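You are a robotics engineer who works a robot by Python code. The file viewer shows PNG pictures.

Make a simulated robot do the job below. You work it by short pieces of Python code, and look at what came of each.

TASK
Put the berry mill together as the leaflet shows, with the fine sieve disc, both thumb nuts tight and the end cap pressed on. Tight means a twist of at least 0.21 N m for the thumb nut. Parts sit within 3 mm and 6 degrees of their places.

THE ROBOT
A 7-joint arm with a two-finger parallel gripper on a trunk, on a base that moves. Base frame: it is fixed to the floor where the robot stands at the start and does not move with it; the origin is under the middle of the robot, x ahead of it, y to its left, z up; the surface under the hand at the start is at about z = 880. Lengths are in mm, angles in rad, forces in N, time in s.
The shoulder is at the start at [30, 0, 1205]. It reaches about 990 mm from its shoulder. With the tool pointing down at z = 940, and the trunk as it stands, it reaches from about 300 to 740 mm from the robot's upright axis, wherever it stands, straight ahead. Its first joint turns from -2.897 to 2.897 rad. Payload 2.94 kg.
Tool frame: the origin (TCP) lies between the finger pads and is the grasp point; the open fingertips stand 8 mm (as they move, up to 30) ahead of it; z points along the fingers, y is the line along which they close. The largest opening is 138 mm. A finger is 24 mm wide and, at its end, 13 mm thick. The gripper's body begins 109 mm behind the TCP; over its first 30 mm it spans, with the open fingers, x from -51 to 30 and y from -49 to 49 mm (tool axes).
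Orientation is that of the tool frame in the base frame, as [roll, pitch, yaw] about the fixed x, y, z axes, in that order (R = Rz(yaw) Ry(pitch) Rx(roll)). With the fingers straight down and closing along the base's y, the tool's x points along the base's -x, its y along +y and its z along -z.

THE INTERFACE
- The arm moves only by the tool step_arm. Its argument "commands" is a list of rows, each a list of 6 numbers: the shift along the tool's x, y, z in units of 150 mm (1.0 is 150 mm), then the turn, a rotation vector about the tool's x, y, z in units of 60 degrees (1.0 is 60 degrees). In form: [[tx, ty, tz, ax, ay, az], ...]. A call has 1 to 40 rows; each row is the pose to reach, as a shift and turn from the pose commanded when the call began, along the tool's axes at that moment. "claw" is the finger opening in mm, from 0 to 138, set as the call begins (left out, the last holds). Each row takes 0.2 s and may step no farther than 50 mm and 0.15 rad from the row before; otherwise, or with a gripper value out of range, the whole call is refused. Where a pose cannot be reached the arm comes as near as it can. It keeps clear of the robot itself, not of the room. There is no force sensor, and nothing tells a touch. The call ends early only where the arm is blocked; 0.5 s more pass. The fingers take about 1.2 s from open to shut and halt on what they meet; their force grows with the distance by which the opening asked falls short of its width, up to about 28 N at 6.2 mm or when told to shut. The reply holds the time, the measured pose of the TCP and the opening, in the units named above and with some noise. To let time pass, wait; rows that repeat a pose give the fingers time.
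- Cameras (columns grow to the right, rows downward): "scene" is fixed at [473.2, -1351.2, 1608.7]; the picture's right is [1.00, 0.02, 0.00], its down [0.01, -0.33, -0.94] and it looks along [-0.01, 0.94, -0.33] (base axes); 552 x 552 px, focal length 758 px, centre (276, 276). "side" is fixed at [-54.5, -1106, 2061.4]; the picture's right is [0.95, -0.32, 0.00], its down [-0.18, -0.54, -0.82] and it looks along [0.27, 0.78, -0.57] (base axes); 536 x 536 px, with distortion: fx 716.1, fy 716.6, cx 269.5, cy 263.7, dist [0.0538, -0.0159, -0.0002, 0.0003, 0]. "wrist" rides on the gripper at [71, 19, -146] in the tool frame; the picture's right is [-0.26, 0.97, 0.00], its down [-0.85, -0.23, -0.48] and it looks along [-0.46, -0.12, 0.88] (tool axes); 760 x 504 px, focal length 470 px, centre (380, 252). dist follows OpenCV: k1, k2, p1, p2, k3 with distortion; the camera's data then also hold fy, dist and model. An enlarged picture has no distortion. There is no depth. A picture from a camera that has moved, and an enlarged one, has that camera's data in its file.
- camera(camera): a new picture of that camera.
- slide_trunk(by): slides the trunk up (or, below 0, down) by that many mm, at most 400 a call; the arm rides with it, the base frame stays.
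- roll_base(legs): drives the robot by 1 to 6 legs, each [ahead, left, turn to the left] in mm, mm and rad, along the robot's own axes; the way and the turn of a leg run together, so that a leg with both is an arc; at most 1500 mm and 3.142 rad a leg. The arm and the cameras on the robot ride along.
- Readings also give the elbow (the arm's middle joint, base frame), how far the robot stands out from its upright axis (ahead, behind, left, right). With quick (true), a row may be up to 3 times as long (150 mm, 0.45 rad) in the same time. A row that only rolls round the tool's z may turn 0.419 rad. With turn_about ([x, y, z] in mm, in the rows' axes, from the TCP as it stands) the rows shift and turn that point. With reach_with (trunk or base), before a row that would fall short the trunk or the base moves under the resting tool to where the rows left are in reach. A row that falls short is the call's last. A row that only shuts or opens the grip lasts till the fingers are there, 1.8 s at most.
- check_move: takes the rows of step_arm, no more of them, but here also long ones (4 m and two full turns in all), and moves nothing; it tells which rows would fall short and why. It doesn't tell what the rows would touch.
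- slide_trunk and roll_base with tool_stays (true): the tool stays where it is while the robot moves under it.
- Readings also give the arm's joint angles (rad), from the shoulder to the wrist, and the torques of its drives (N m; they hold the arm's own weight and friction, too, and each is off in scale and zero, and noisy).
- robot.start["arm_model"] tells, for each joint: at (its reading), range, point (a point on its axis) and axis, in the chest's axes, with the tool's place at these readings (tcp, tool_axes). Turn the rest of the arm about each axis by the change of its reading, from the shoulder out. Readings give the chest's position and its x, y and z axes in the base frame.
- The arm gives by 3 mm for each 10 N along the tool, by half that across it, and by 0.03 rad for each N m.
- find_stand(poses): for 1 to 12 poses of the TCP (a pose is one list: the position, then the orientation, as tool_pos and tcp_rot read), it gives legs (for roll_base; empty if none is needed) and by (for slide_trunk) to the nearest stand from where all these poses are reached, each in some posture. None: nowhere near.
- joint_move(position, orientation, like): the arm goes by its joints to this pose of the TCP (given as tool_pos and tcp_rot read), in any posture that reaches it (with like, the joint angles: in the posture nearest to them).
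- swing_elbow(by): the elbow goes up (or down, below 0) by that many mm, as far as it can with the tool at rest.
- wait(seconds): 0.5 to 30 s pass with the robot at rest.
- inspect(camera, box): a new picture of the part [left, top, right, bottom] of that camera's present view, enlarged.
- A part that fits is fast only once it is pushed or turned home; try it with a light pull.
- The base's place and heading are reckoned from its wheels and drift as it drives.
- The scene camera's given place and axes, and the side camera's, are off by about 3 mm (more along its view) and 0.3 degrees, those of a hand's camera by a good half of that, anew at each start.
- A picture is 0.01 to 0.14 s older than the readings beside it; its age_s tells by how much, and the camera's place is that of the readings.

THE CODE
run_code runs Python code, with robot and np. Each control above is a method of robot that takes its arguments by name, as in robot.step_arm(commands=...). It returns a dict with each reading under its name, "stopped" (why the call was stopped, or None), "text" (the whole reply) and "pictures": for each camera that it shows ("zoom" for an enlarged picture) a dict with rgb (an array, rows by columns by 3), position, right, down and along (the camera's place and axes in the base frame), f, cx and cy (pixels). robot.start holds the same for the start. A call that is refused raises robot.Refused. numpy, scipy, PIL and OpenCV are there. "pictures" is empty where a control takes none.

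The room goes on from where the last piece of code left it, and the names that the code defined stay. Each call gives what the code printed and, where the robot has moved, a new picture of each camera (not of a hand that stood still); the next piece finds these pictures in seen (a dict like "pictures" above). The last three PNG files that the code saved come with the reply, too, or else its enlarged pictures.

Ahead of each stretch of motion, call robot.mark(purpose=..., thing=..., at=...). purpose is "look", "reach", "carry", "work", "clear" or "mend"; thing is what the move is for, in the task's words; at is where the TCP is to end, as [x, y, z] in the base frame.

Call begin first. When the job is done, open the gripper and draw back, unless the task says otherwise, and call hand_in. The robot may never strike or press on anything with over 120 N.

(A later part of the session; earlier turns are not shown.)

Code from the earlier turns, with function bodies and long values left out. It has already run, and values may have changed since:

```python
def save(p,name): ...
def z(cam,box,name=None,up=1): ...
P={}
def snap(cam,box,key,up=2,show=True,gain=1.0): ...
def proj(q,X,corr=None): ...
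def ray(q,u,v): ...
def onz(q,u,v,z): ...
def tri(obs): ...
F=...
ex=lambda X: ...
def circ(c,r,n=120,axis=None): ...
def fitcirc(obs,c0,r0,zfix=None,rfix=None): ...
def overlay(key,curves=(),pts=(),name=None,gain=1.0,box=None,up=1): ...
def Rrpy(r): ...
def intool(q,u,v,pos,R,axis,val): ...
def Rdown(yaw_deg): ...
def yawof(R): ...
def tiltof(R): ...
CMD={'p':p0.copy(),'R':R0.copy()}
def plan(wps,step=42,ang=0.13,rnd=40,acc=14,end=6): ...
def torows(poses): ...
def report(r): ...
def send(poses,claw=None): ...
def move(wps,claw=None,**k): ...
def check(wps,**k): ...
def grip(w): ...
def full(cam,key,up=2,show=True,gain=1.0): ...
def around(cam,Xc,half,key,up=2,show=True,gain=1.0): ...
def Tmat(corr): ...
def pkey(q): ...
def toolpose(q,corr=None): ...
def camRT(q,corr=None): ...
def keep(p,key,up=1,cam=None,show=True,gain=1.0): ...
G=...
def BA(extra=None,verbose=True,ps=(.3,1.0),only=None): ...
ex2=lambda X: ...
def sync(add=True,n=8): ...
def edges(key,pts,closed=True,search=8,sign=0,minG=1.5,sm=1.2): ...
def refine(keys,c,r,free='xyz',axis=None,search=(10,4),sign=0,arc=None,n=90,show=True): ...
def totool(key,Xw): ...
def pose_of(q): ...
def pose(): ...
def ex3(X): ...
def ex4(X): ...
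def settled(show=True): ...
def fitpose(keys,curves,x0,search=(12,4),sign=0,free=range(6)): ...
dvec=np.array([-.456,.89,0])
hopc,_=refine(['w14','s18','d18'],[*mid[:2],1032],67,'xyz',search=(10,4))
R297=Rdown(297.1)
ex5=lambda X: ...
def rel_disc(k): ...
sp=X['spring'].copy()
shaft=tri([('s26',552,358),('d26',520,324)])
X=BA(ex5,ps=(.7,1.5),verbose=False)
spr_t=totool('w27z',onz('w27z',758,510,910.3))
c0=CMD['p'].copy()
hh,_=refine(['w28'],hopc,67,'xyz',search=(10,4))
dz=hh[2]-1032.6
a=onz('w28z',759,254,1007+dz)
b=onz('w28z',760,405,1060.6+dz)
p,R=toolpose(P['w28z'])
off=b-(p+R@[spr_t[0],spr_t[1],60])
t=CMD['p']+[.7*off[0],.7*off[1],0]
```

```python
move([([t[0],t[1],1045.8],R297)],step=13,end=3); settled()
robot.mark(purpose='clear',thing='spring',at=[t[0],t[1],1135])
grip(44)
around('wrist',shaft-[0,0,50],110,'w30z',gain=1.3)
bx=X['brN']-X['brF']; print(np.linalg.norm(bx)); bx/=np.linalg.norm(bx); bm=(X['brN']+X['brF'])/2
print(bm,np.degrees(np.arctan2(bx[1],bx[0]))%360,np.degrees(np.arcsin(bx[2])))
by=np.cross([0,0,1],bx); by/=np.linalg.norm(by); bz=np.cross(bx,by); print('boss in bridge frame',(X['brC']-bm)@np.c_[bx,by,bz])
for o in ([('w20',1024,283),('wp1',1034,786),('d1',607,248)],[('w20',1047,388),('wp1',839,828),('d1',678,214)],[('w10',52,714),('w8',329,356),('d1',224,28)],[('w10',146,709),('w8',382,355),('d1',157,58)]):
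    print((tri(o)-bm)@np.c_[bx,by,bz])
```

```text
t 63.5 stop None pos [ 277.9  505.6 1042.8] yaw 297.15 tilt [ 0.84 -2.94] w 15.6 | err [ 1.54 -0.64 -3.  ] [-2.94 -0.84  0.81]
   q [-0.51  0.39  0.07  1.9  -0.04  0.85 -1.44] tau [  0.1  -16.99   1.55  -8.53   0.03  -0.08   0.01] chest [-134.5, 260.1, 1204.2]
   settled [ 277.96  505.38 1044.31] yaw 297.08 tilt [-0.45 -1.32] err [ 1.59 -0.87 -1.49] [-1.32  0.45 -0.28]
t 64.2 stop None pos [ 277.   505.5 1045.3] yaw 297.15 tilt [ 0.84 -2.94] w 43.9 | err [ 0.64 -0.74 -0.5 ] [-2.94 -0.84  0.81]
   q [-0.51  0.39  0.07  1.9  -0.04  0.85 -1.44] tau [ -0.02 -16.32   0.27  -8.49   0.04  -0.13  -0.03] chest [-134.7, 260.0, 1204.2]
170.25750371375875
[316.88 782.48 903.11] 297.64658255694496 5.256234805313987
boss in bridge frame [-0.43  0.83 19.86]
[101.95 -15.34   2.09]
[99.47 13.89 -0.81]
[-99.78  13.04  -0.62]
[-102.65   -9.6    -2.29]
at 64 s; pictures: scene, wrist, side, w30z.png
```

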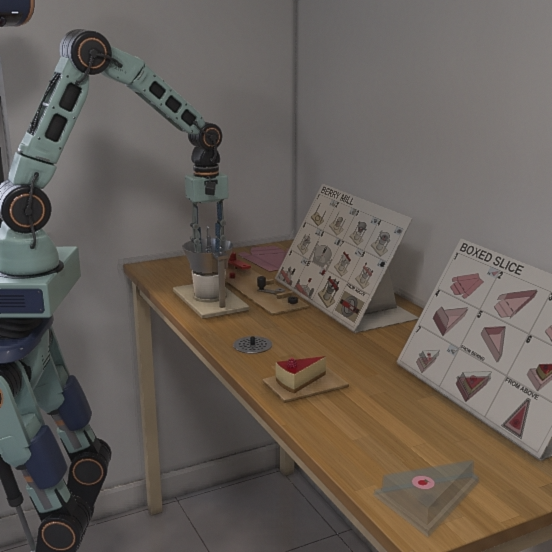

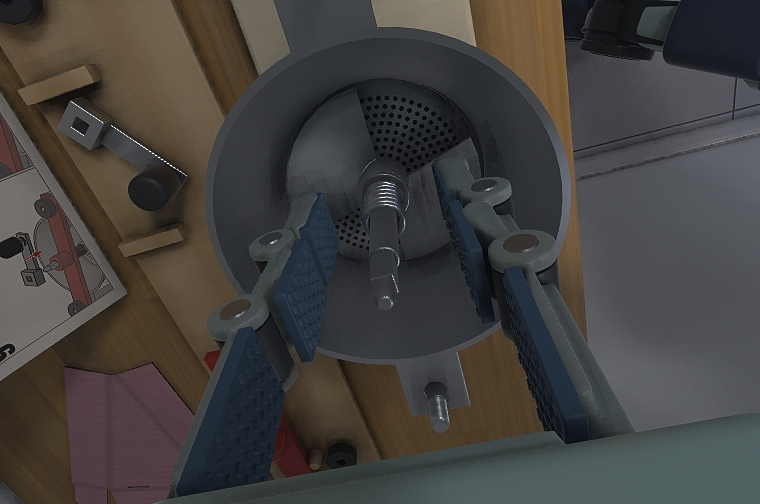

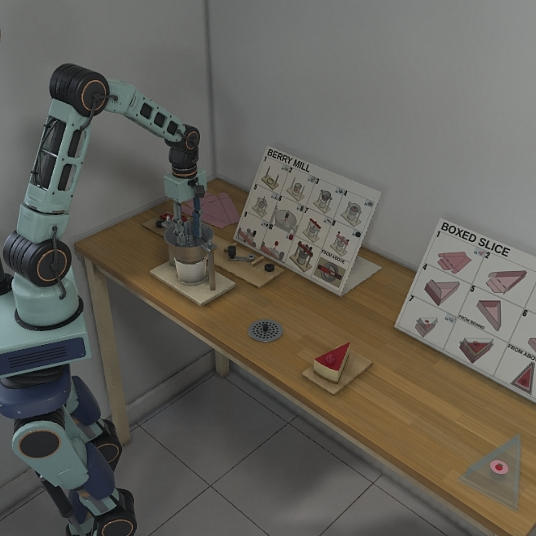

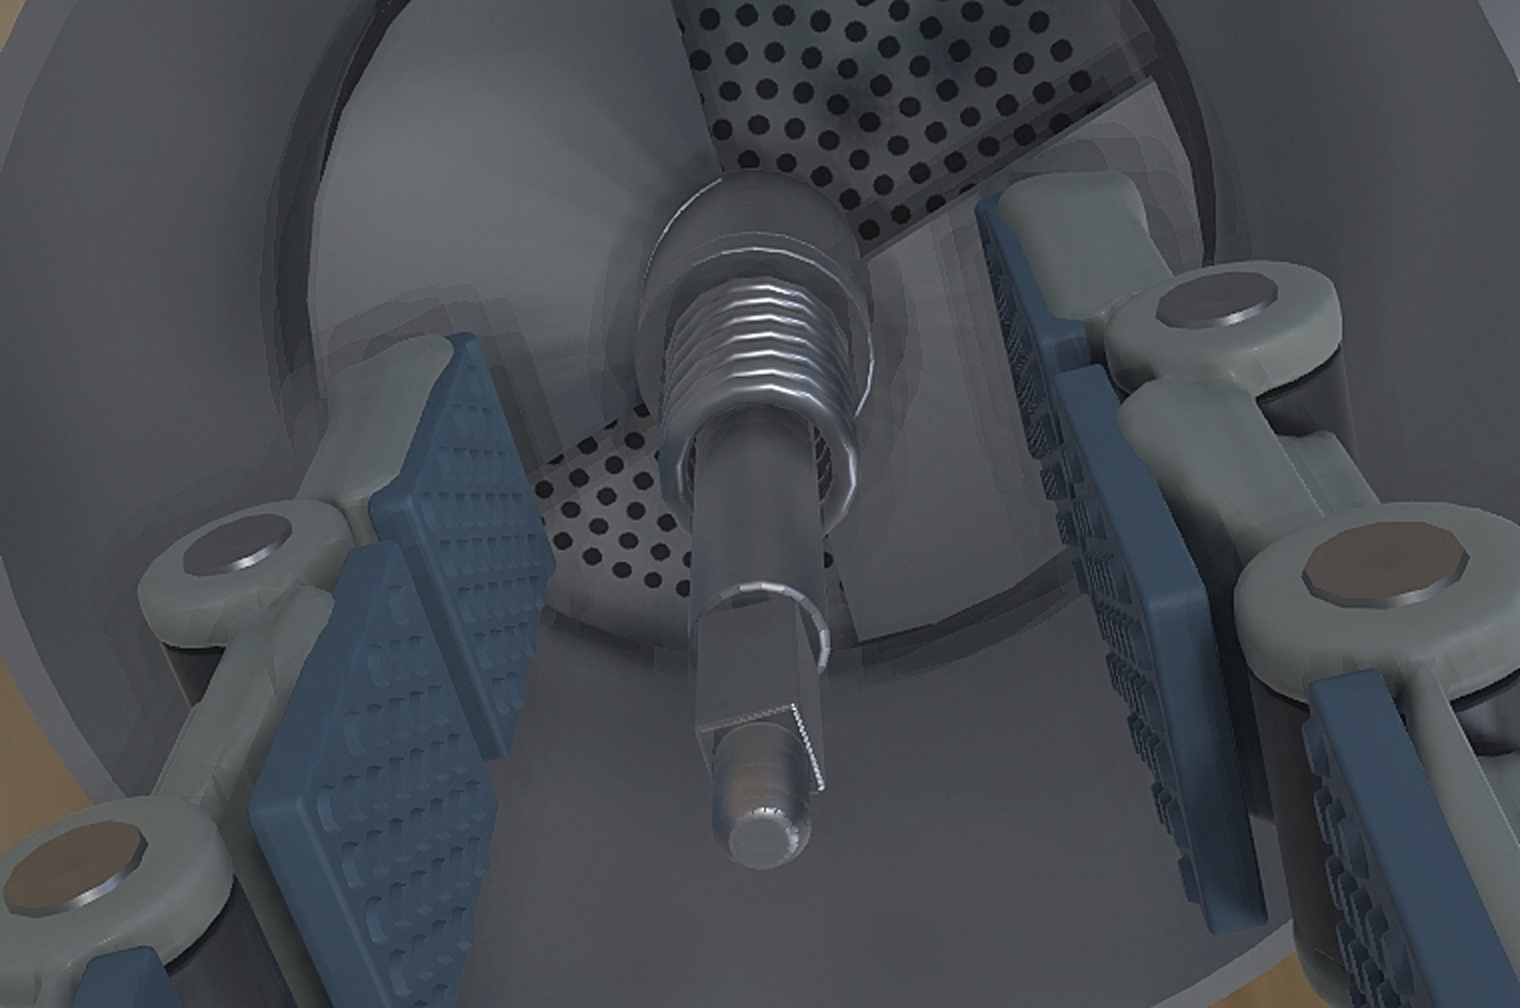

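```python
Rb=np.c_[bx,-by,-bz]; gb=bm+18.3*bz; c0=CMD['p'].copy()
robot.mark(purpose='reach',thing='bridge',at=gb.tolist())
wps=[([c0[0],c0[1],1148],R297),([297,660,1135],R297),(gb+110*bz,Rb),(gb+38*bz,Rb)]
move(wps,rnd=30,end=4); settled()
full('wrist','w31',gain=1.3)
around('scene',bm+[0,0,20],36,'s31',gain=1.3);around('side',bm+[0,0,20],36,'d31',gain=1.3)
```

```text
t 67.4 stop None pos [316.8 786.  958.9] yaw 297.83 tilt [ 42.42 -83.75] w 43.9 | err [ 2.31 -1.04 -0.27] [-2.74  0.35  3.12]
   q [-0.89  1.16  0.11  0.75 -0.2   1.27 -1.06] tau [  0.26 -26.59   0.85 -10.74  -0.05  -0.05  -0.05] chest [-134.7, 260.0, 1204.2]
   settled [314.7  786.99 959.73] yaw 297.94 tilt [ 42.66 -83.5 ] err [ 0.21 -0.05  0.56] [-2.58  0.26  5.05]
at 67 s; pictures: scene, wrist, side, w31.png, s31.png, d31.png
```

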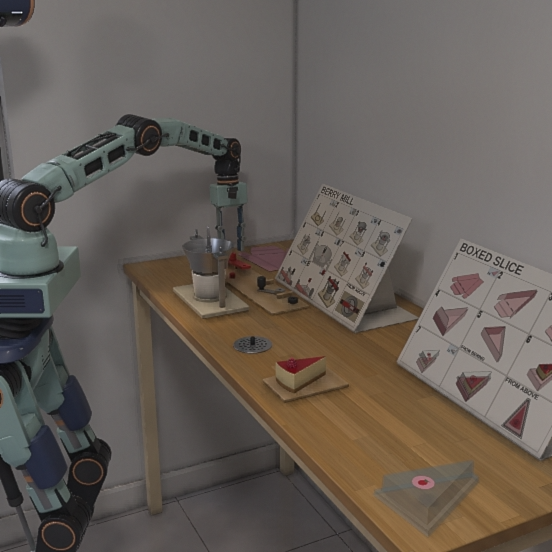

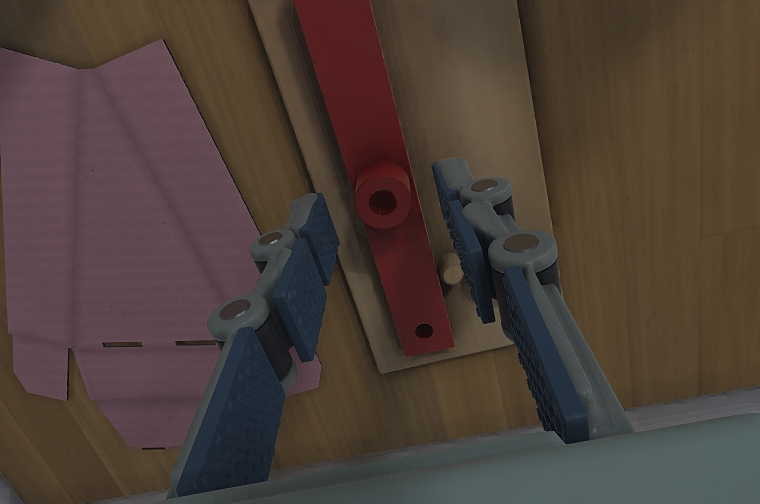

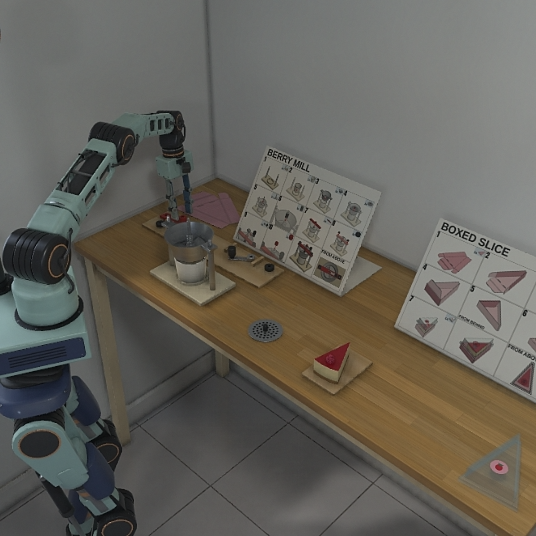

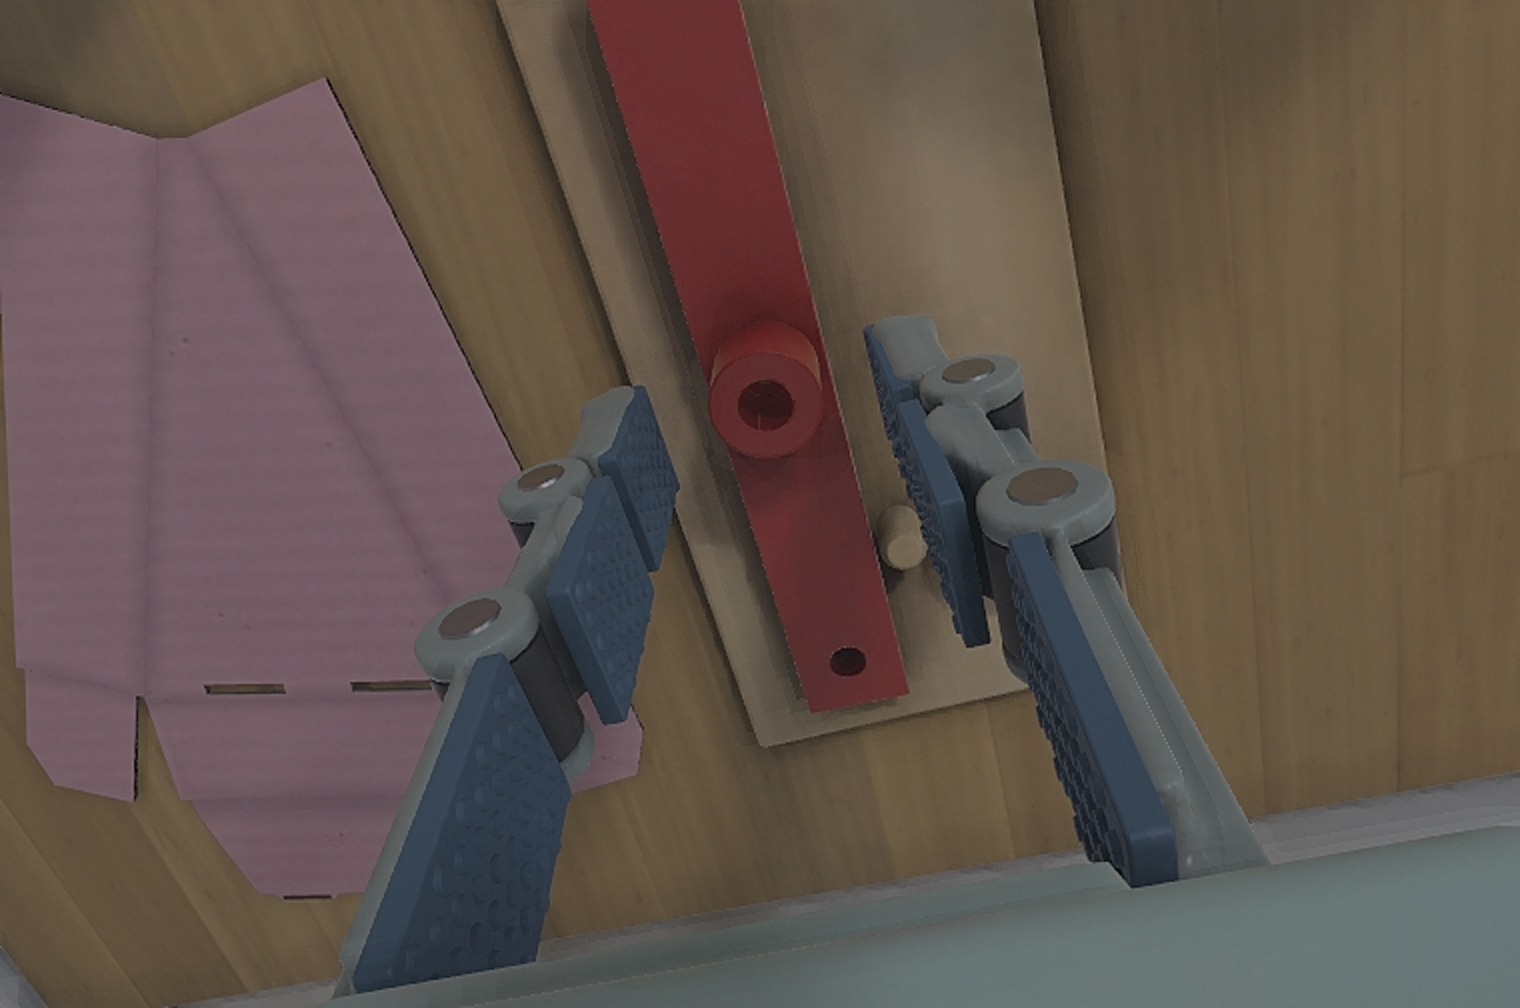

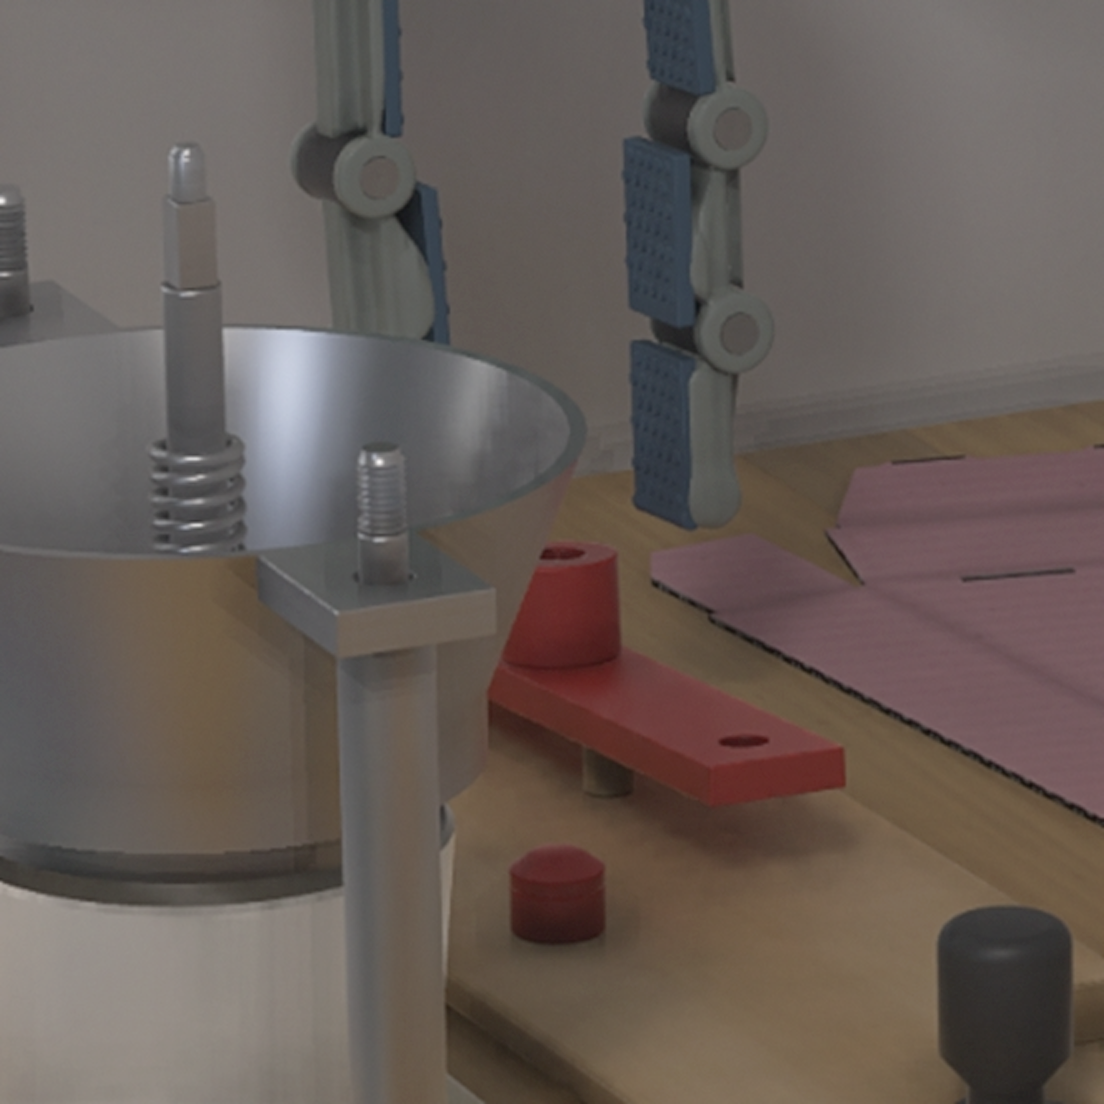

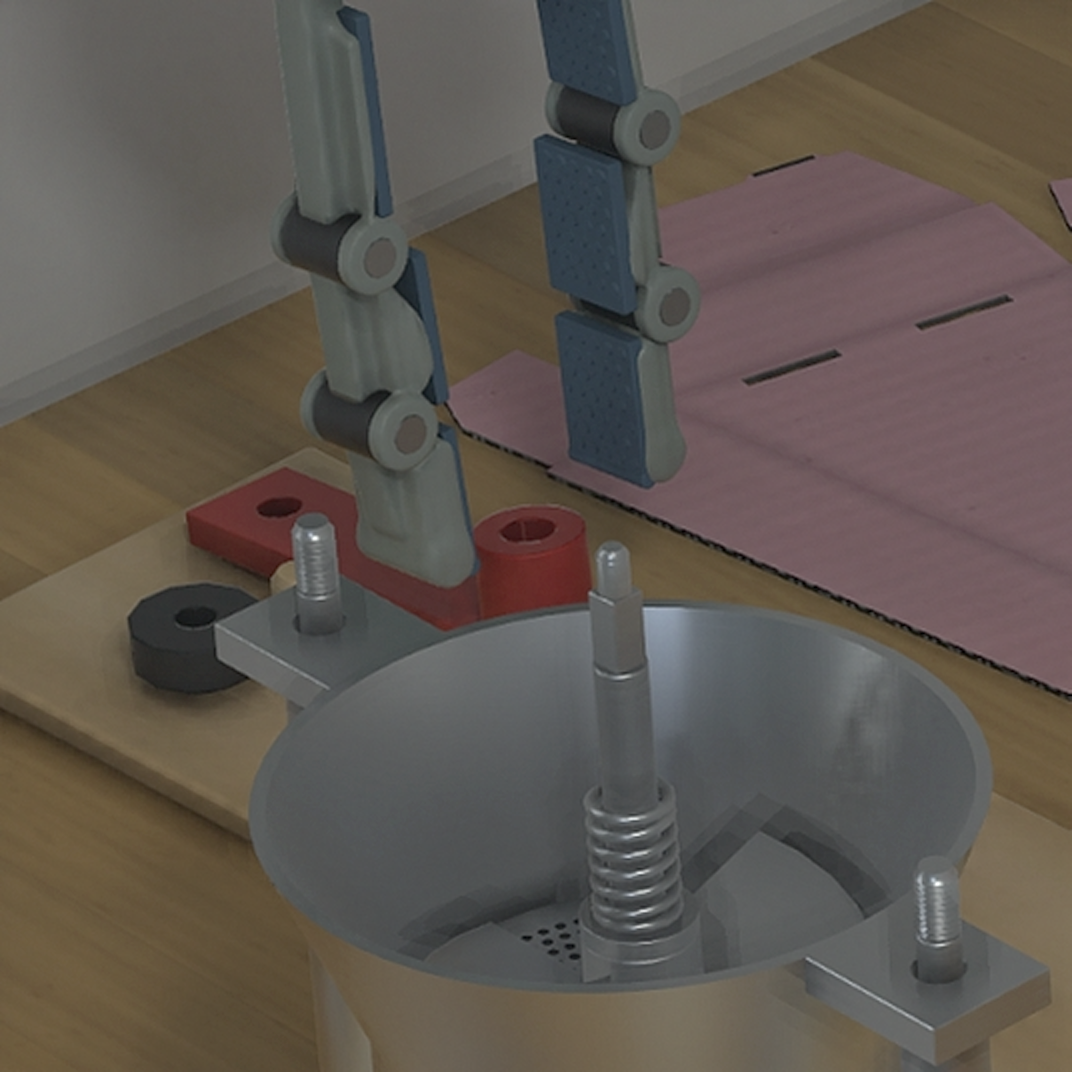

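```python
F['brC'].append(('w31',766,405));F['brF'].append(('w31',848,661))
F['brF'].append(('d31',279,507));F['brN'].append(('s31',744,740));F['brC'].append(('d31',527,530))
G['bR2']=[('w31',968,371),('d31',411,433)];G['bL2']=[('w31',540,477),('s31',739,333),('d31',674,305)];G['bL1']=[('w31',470,618),('s31',732,128),('d31',655,129)];G['bR1']=[('w31',1042,486),('s31',379,177),('d31',379,257)]
X=BA(ex5,ps=(.7,1.5),verbose=False)
for n in ['brN','brF','brC']: print(n,X[n],totool('w31',X[n]))
print(X['bR2'],X['bL2'])
bmt=totool('w31',(X['brN']+X['brF'])/2); d=bmt-[0,0,18.3]; d[:2]*=.7
g=CMD['p']+Rb@d
move([(g,Rb)],step=13,end=4)
grip(0); settled()
full('wrist','w32',gain=1.3)
around('scene',bm+[0,0,10],30,'s32',gain=1.3)
```

```text
brN [356.3  707.43 911.2 ] [84.91  0.41 55.83]
brF [277.55 857.64 895.62] [-85.4   -0.43  55.4 ]
brC [316.4  784.88 923.19] [-0.69 -0.62 35.7 ]
[13.03 35.82 -5.74] [ 12.98 -36.1   -5.49]
t 68.7 stop None pos [316.3 784.8 920.2] yaw 297.89 tilt [ 42.45 -81.48] w 43.9 | err [ 0.3   0.63 -1.8 ] [-0.51  0.4   4.22]
   q [-0.88  1.22  0.11  0.76 -0.2   1.21 -1.05] tau [  0.1  -27.89   0.53  -9.71  -0.11  -0.12  -0.01] chest [-134.7, 260.0, 1204.2]
t 69.4 stop None pos [316.3 784.8 920.2] yaw 297.89 tilt [ 42.97 -84.58] w 28.1 | err [ 0.3   0.63 -1.8 ] [-3.62 -0.12  4.12]
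   q [-0.88  1.21  0.11  0.76 -0.2   1.21 -1.05] tau [  0.2  -27.38   0.57  -9.97  -0.13  -0.02   0.01] chest [-134.7, 260.0, 1204.2]
   settled [316.56 785.16 921.1 ] yaw 297.87 tilt [ 41.82 -82.55] err [ 0.56  0.99 -0.9 ] [-1.57  1.    3.74]
at 69 s; pictures: scene, wrist, side, w32.png, s32.png
```

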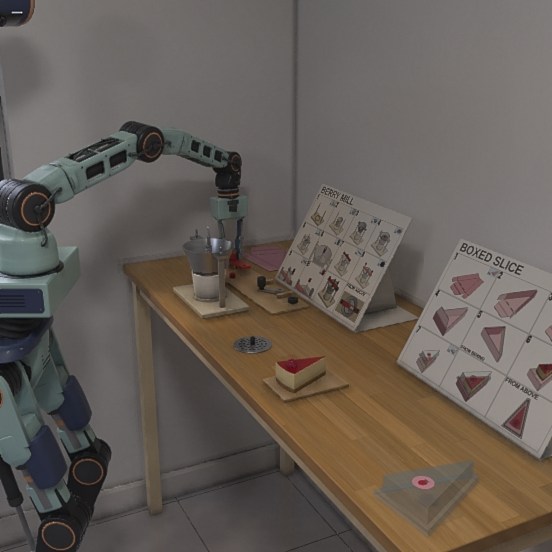

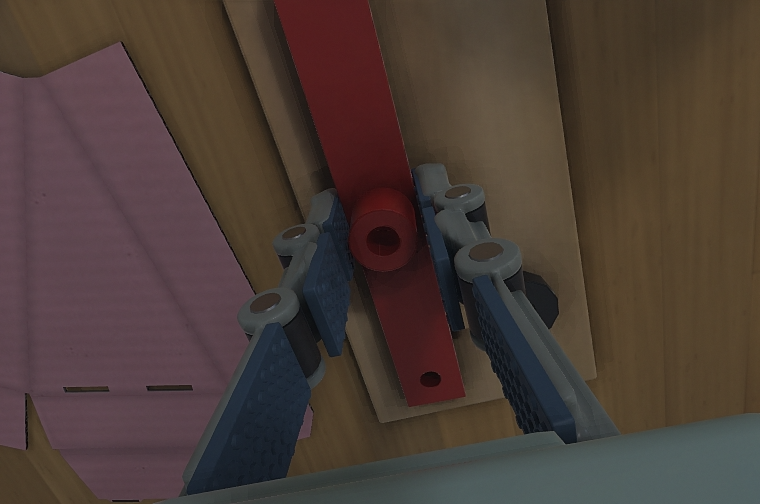

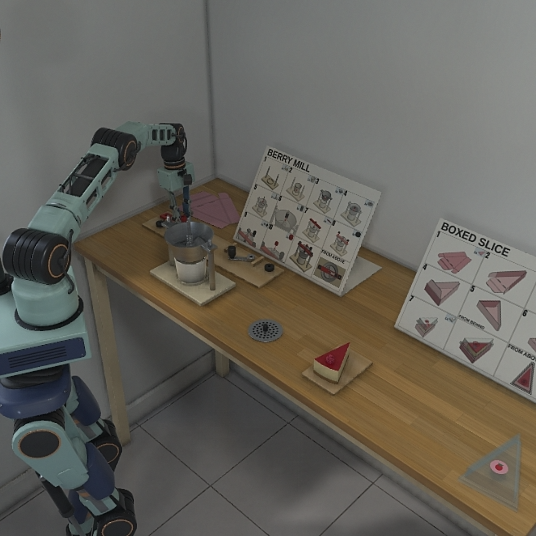

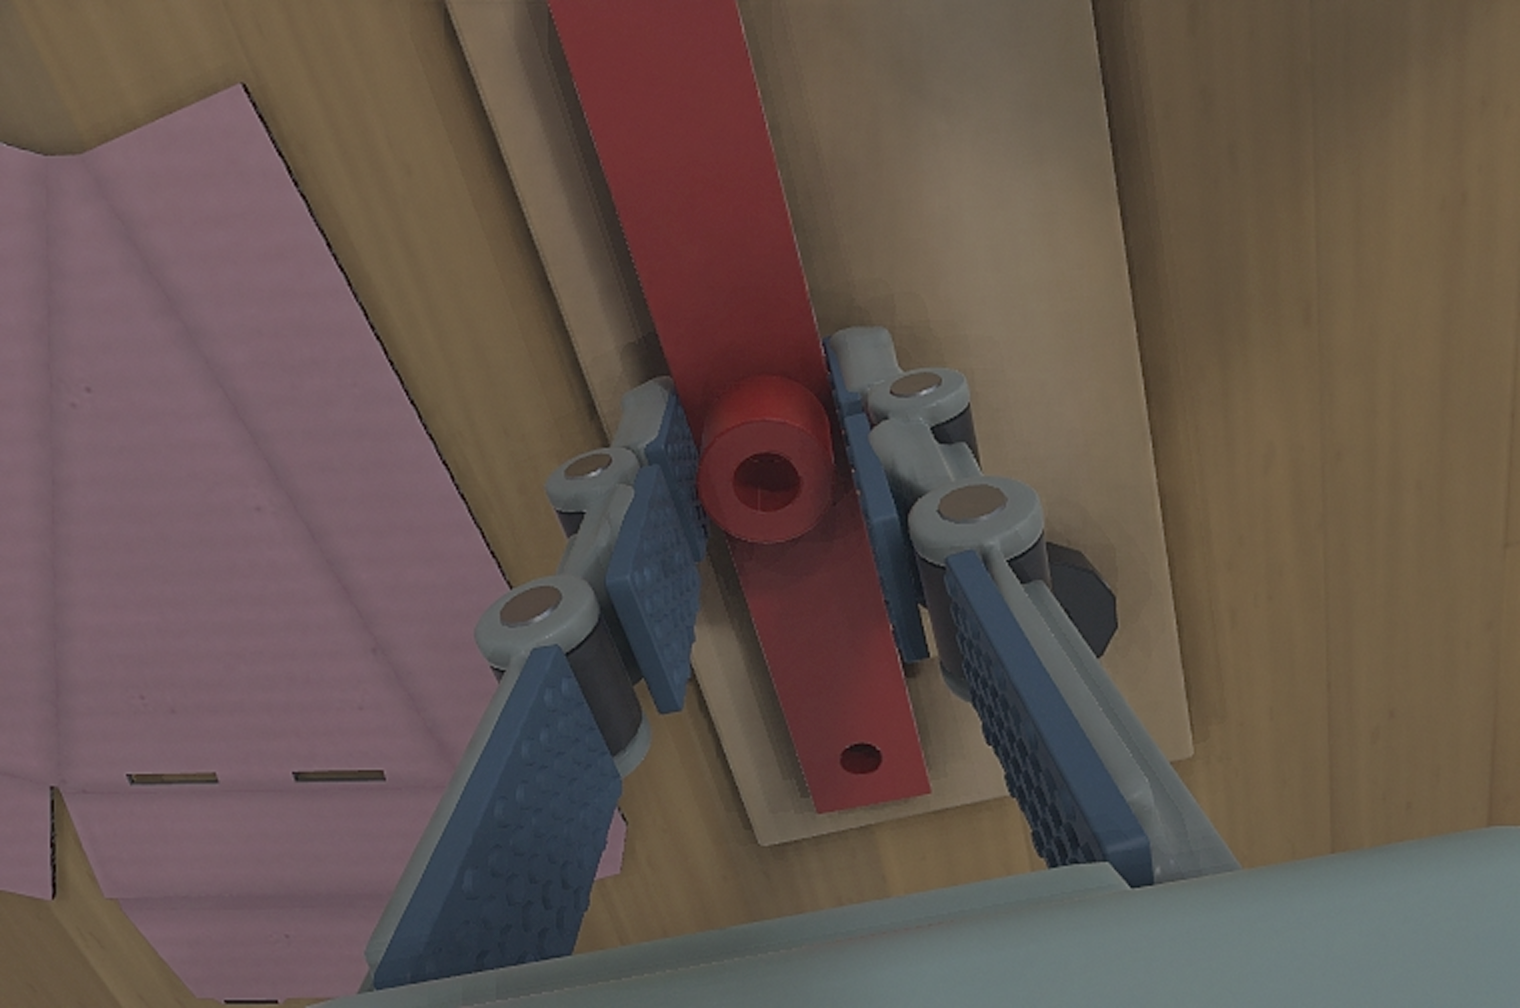

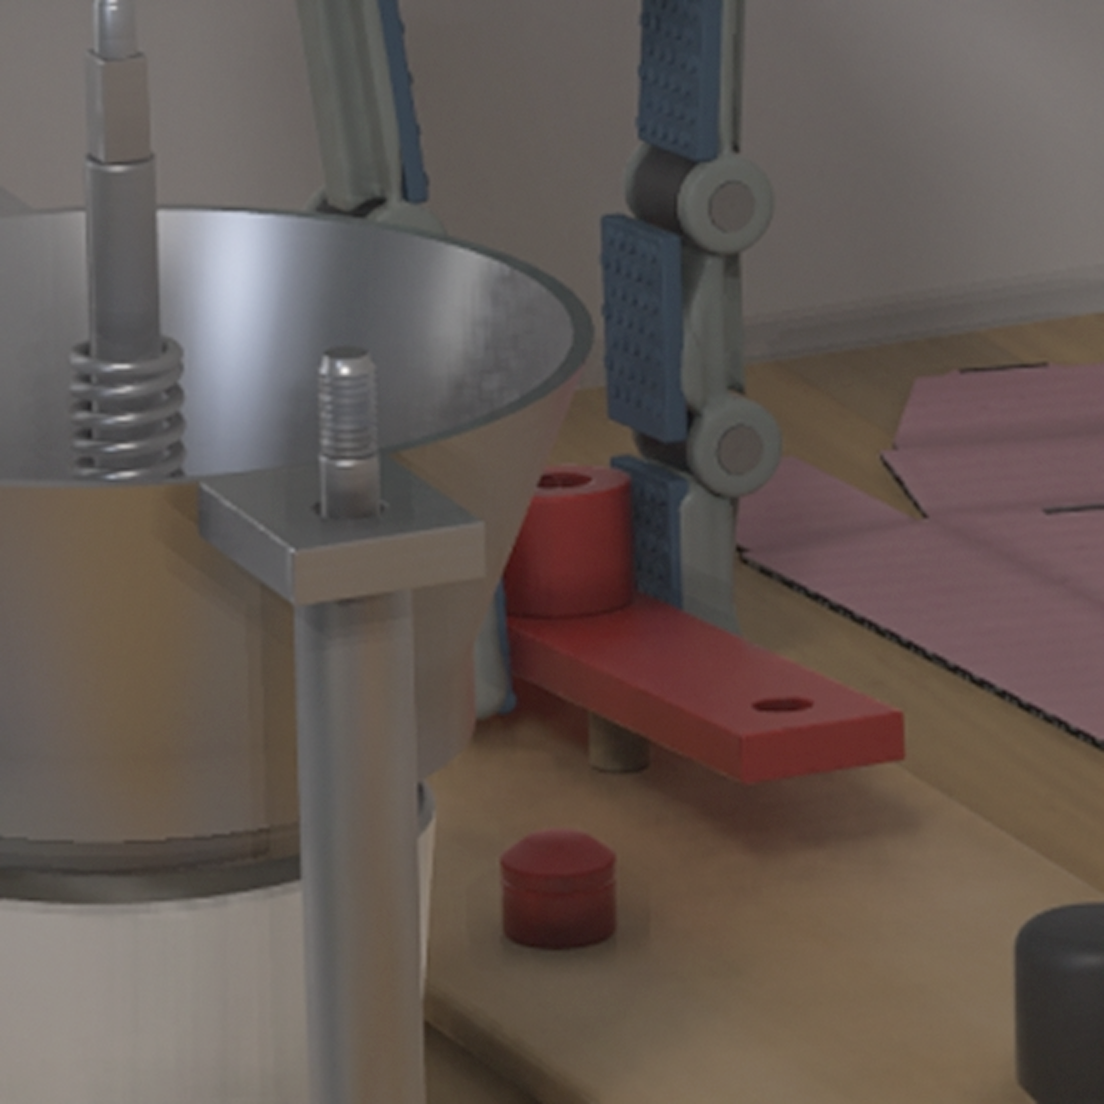

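```python
c0=CMD['p'].copy(); t=np.array([275.3,506.2,0])
robot.mark(purpose='carry',thing='bridge',at=[t[0],t[1],1058])
move([(c0+70*bz,Rb,25),([297,700,1142],R297),([t[0],t[1],1142],R297),([t[0],t[1],1116],R297,12)],rnd=35,end=4); settled()
full('wrist','w33',gain=1.3)
around('scene',shaft+[0,0,0],36,'s33',gain=1.3);around('side',shaft+[0,0,0],42,'d33',gain=1.3)
```

```text
t 72.8 stop None pos [ 275.5  505.2 1113.6] yaw 297.15 tilt [ 0.39 -2.05] w 28.1 | err [ 0.2 -1.  -2.4] [-2.05 -0.38  0.81]
   q [-0.47  0.29  0.12  1.83 -0.04  1.02 -1.44] tau [ -0.09 -15.52   0.45  -9.7   -0.05  -0.12   0.01] chest [-133.8, 258.7, 1205.2]
   settled [ 272.78  506.18 1112.7 ] yaw 297.27 tilt [-1.41 -0.28] err [-2.52 -0.02 -3.3 ] [-0.28  1.41  3.01]
at 73 s; pictures: scene, wrist, side, w33.png, s33.png, d33.png
```

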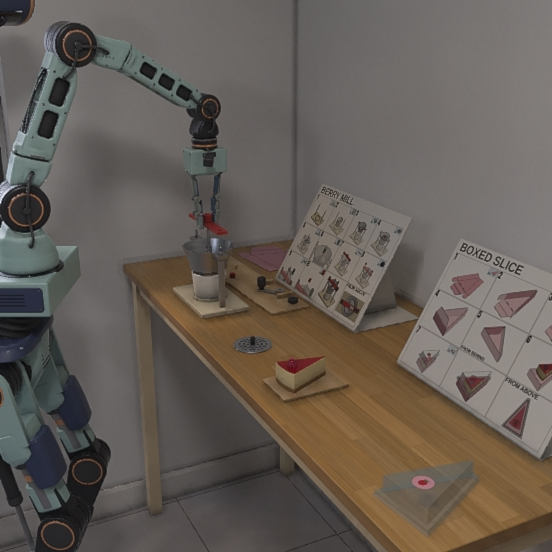

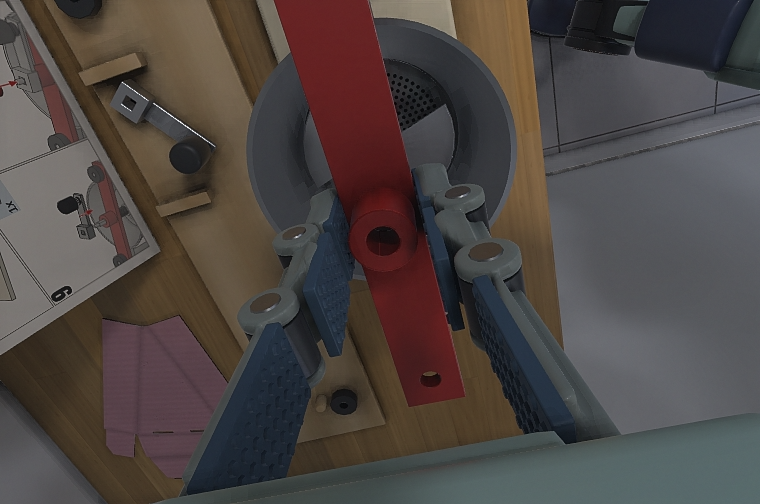

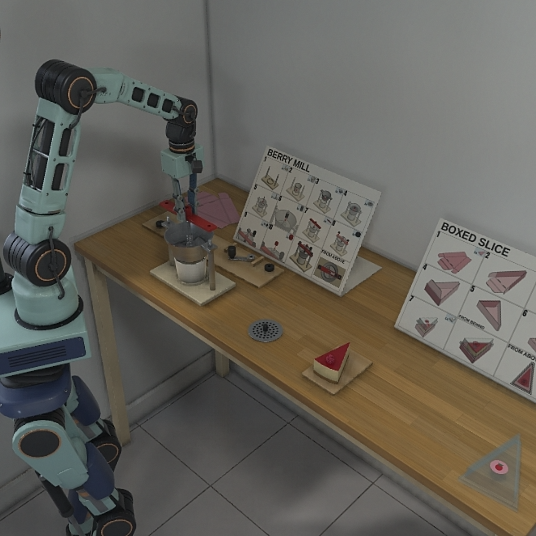

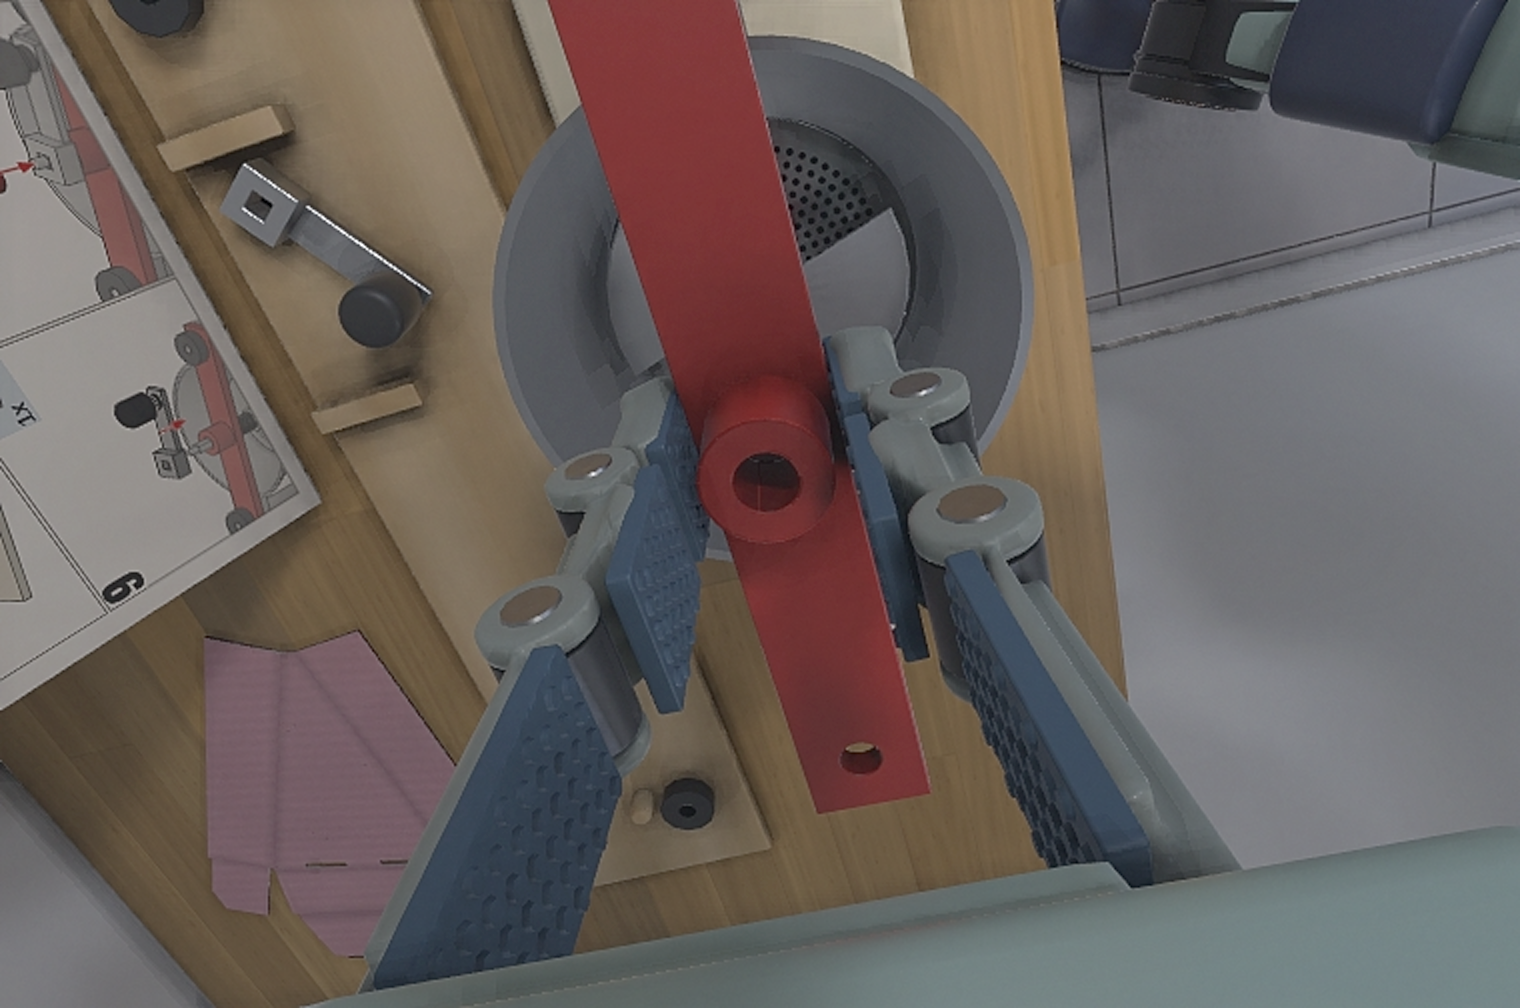

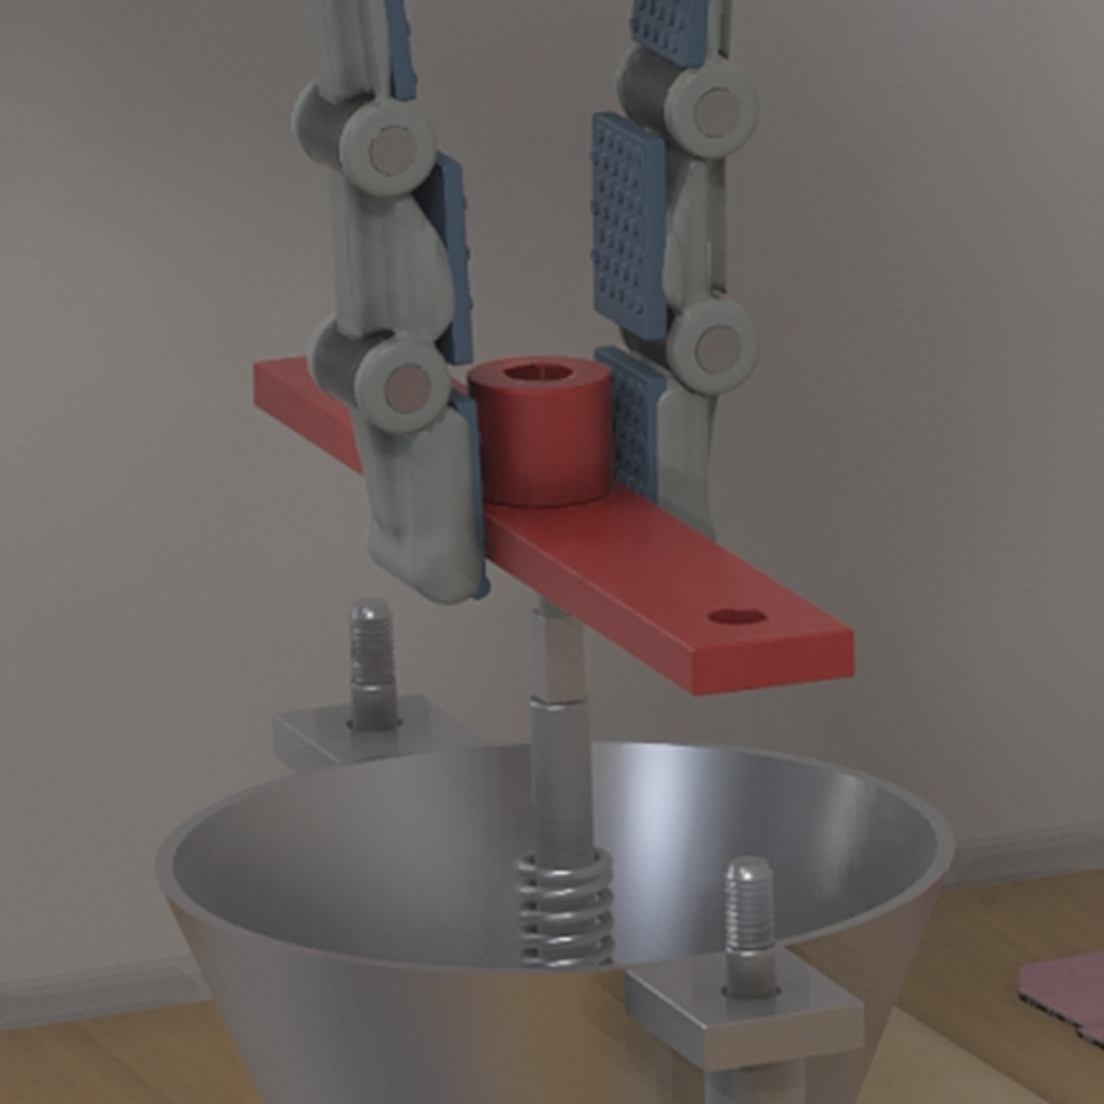

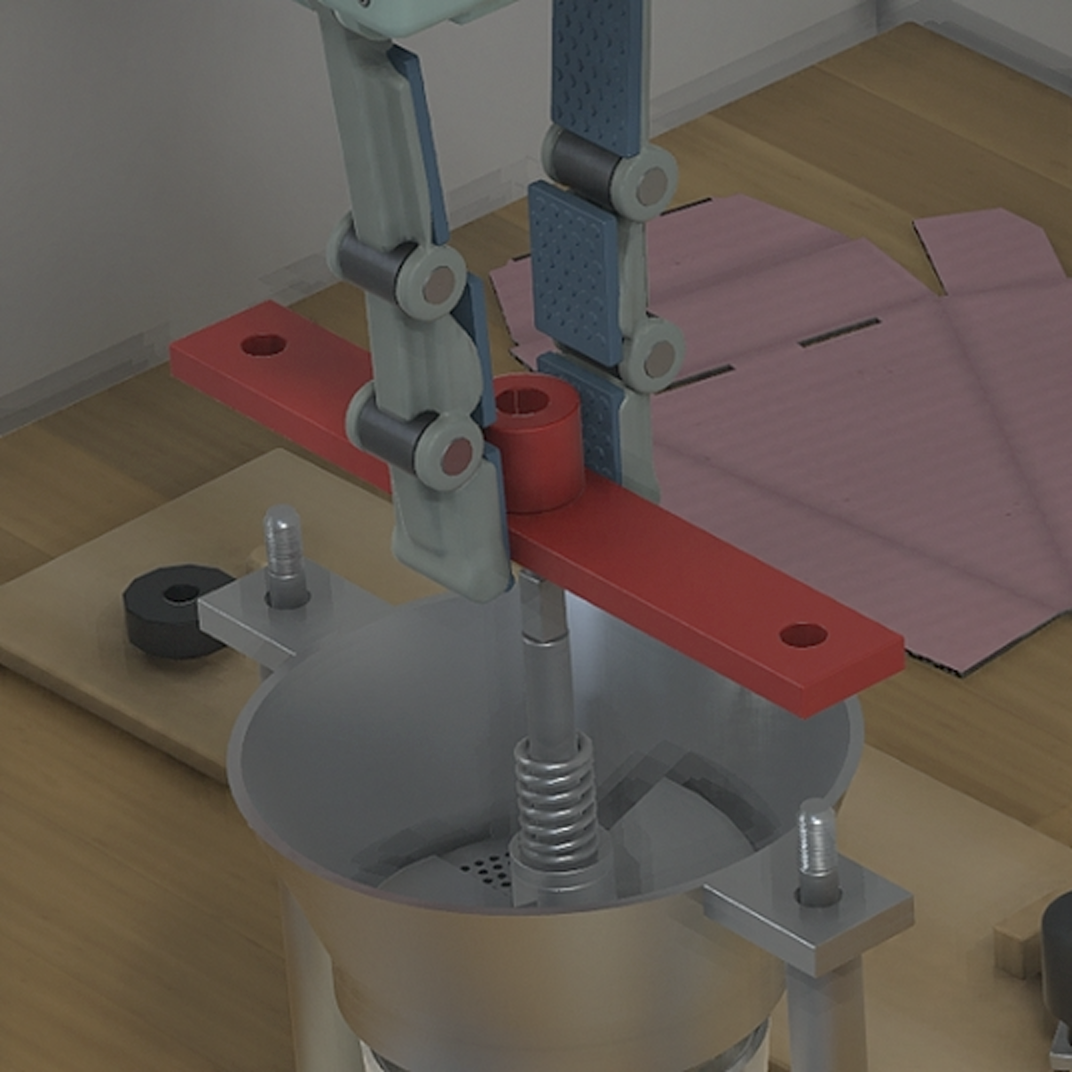

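```python
G['gN']=[('s33',737,616),('d33',803,634)];G['gF']=[('w33',861,758),('d33',263,345)];G['gC']=[('w33',766,482),('s33',538,372),('d33',521,402)]
G['gR2']=[('w33',916,385),('s33',407,388),('d33',457,455)];G['gL2']=[('w33',589,466),('s33',717,346),('d33',659,359)]
G['gR1']=[('w33',972,503),('s33',392,150),('d33',438,284)];G['gL1']=[('w33',531,606),('s33',716,110),('d33',652,185)]
F['crankH'].append(('w33',257,207));F['nutF'].append(('w33',687,811))
F['tipA']=[('s33',748,862),('d33',815,805),('s26',748,661),('d26',847,640),('w7',711,49)];F['tipB']=[('s33',370,603),('d33',281,512),('s26',370,403),('d26',223,299),('w17',869,855),('w7',776,692)]
F['shaft']=[('s31',185,146),('d31',611,548),('w30z',762,843)]
ex6=lambda X:ex5(X)+[(np.linalg.norm(X['gN']-X['gF'])-170)/.2]
X=BA(ex6,ps=(.7,1.5),only=['tipA','tipB','shaft','gN','gF','gC','gR2','gL2'])
p,R=toolpose(P['w33']); print(p,yawof(R),tiltof(R))
gN,gF,gC=[p+R@X[n] for n in ['gN','gF','gC']]
print(gN,gF,gC); print('A',X['tipA']-gN,'B',X['tipB']-gF,'shaft',X['shaft']-(gN+gF)/2)
```

```text
scene [-0.85 -1.23 -0.44 -2.76 -0.08  2.3 ]
side [-0.39  2.19  1.63  1.7  -0.35 -1.07]
wrist [-1.62  0.19 -0.4   0.08  0.42  0.56]
T [ 4.89 -6.36 -5.4 ]
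pose [268.88, 511.45, 969.87] [-0.03 -0.06 -0.17  1.99 -0.33  0.56]
pose [145.79, 429.11, 1167.03] [-0.97 -0.13 -0.05 -0.06  0.38  0.25]
pose [444.19, 458.16, 950.52] [ 0.69  0.82  0.38  0.28 -0.31  0.38]
pose [273.3, 491.76, 1125.07] [ 0.54 -0.76 -0.59 -0.18 -0.19  1.05]
pose [143.3, 720.29, 939.92] [-0.61 -0.72 -0.01  0.11  0.89 -0.2 ]
pose [692.66, 56.01, 953.17] [-0.13 -0.19 -0.17 -0.05  0.07 -0.05]
pose [509.85, 300.7, 944.01] [-0.17 -0.76  0.68 -0.63 -0.48 -0.29]
pose [376.15, 629.19, 989.09] [ 0.26 -0.1  -0.85  0.29 -0.52  0.03]
pose [700.22, -2.79, 1010.36] [ 0.04  0.18  0.04  0.31  0.55 -0.67]
pose [273.69, 506.25, 1043.32] [-0.82  0.41 -0.12 -0.32  0.87  0.04]
pose [272.78, 506.18, 1112.7] [ 0.96 -0.37  0.65 -0.55 -0.99 -1.39]
pose [274.05, 505.98, 1018.3] [ 0.09  0.18 -0.31 -0.22  0.2   0.53]
pose [136.09, 753.52, 1123.58] [ 0.24 -0.39  0.38 -0.6   0.9  -0.24]
pose [270.38, 514.17, 990.02] [ 0.66  0.78 -0.19  0.47 -0.04 -0.43]
pose [276.2, 504.49, 1045.95] [-0.3   0.17  0.16 -0.03 -0.05  0.  ]
pose [693.49, 55.27, 953.36] [-0.09  0.18 -0.02  0.02  0.02  0.08]
pose [314.7, 786.99, 959.73] [-0.14 -0.04 -0.97 -0.1  -0.19  0.16]
pose [275.06, 505.1, 1063.38] [-0.12  0.88  1.43  0.59 -0.2   0.2 ]
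tipA [ 313.46  429.79 1054.92] maxres 1.9
tipB [ 236.09  581.17 1054.72] maxres 1.4
ring [274.83 505.86 899.81] maxres 4.0
hub [376.74 628.08 909.42] maxres 4.9
shaft [ 275.82  505.93 1083.67] maxres 0.3
ntipL [ 11.93 -18.7   30.97] maxres 6.2
gN [85.8   0.16 17.37] maxres 0.4
gF [-84.19  -0.25  17.4 ] maxres 0.5
gC [ 0.89 -0.31 -2.7 ] maxres 0.6
gR2 [13.16 27.39 -6.41] maxres 0.8
gL2 [ 13.48 -27.17  -6.83] maxres 1.0
[-0.24  0.66  0.22  0.53  0.37  0.57 -0.01 -0.39  0.07 -0.54  0.27  0.11  0.27 -0.01 -0.12  0.02  0.01  0.04  0.1  -0.05  0.13  0.07  0.06  0.14 -0.04 -0.05
  0.04  0.08 -0.02 -0.06]
[ 273.74  505.81 1113.35] 297.19263636596685 [-0.42 -0.83]
[ 312.8   429.41 1096.03] [ 235.48  580.79 1095.9 ] [ 274.42  505.16 1116.05]
A [  0.66   0.38 -41.11] B [  0.62   0.38 -41.18] shaft [  1.68   0.83 -12.29]
at 73 s; pictures: none, as the robot has not moved
```

```python
t=CMD['p']+[1.1,.55,0]
move([([t[0],t[1],1111],R297),([t[0],t[1],1086],R297)],step=5,rnd=2,end=3); settled()
full('wrist','w34',show=False); around('wrist',shaft-[0,0,10]+dvec*30,130,'w34z',gain=1.4)
around('scene',shaft+[0,0,-20],36,'s34',gain=1.3);around('side',shaft+[0,0,-20],42,'d34',gain=1.3)
```

```text
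t 74.6 stop None pos [ 276.8  507.1 1084.9] yaw 297.15 tilt [ 0.39 -2.05] w 28.1 | err [ 0.4   0.35 -1.1 ] [-2.05 -0.38  0.81]
   q [-0.5   0.33  0.08  1.86 -0.03  0.95 -1.44] tau [ -0.17 -17.09  -0.24  -9.21   0.    -0.02  -0.02] chest [-133.7, 258.9, 1203.5]
   settled [ 277.39  506.42 1086.05] yaw 297.22 tilt [-0.41 -0.77] err [ 0.99 -0.33  0.05] [-0.77  0.42  2.04]
at 75 s; pictures: scene, wrist, side, w34z.png, s34.png, d34.png
```

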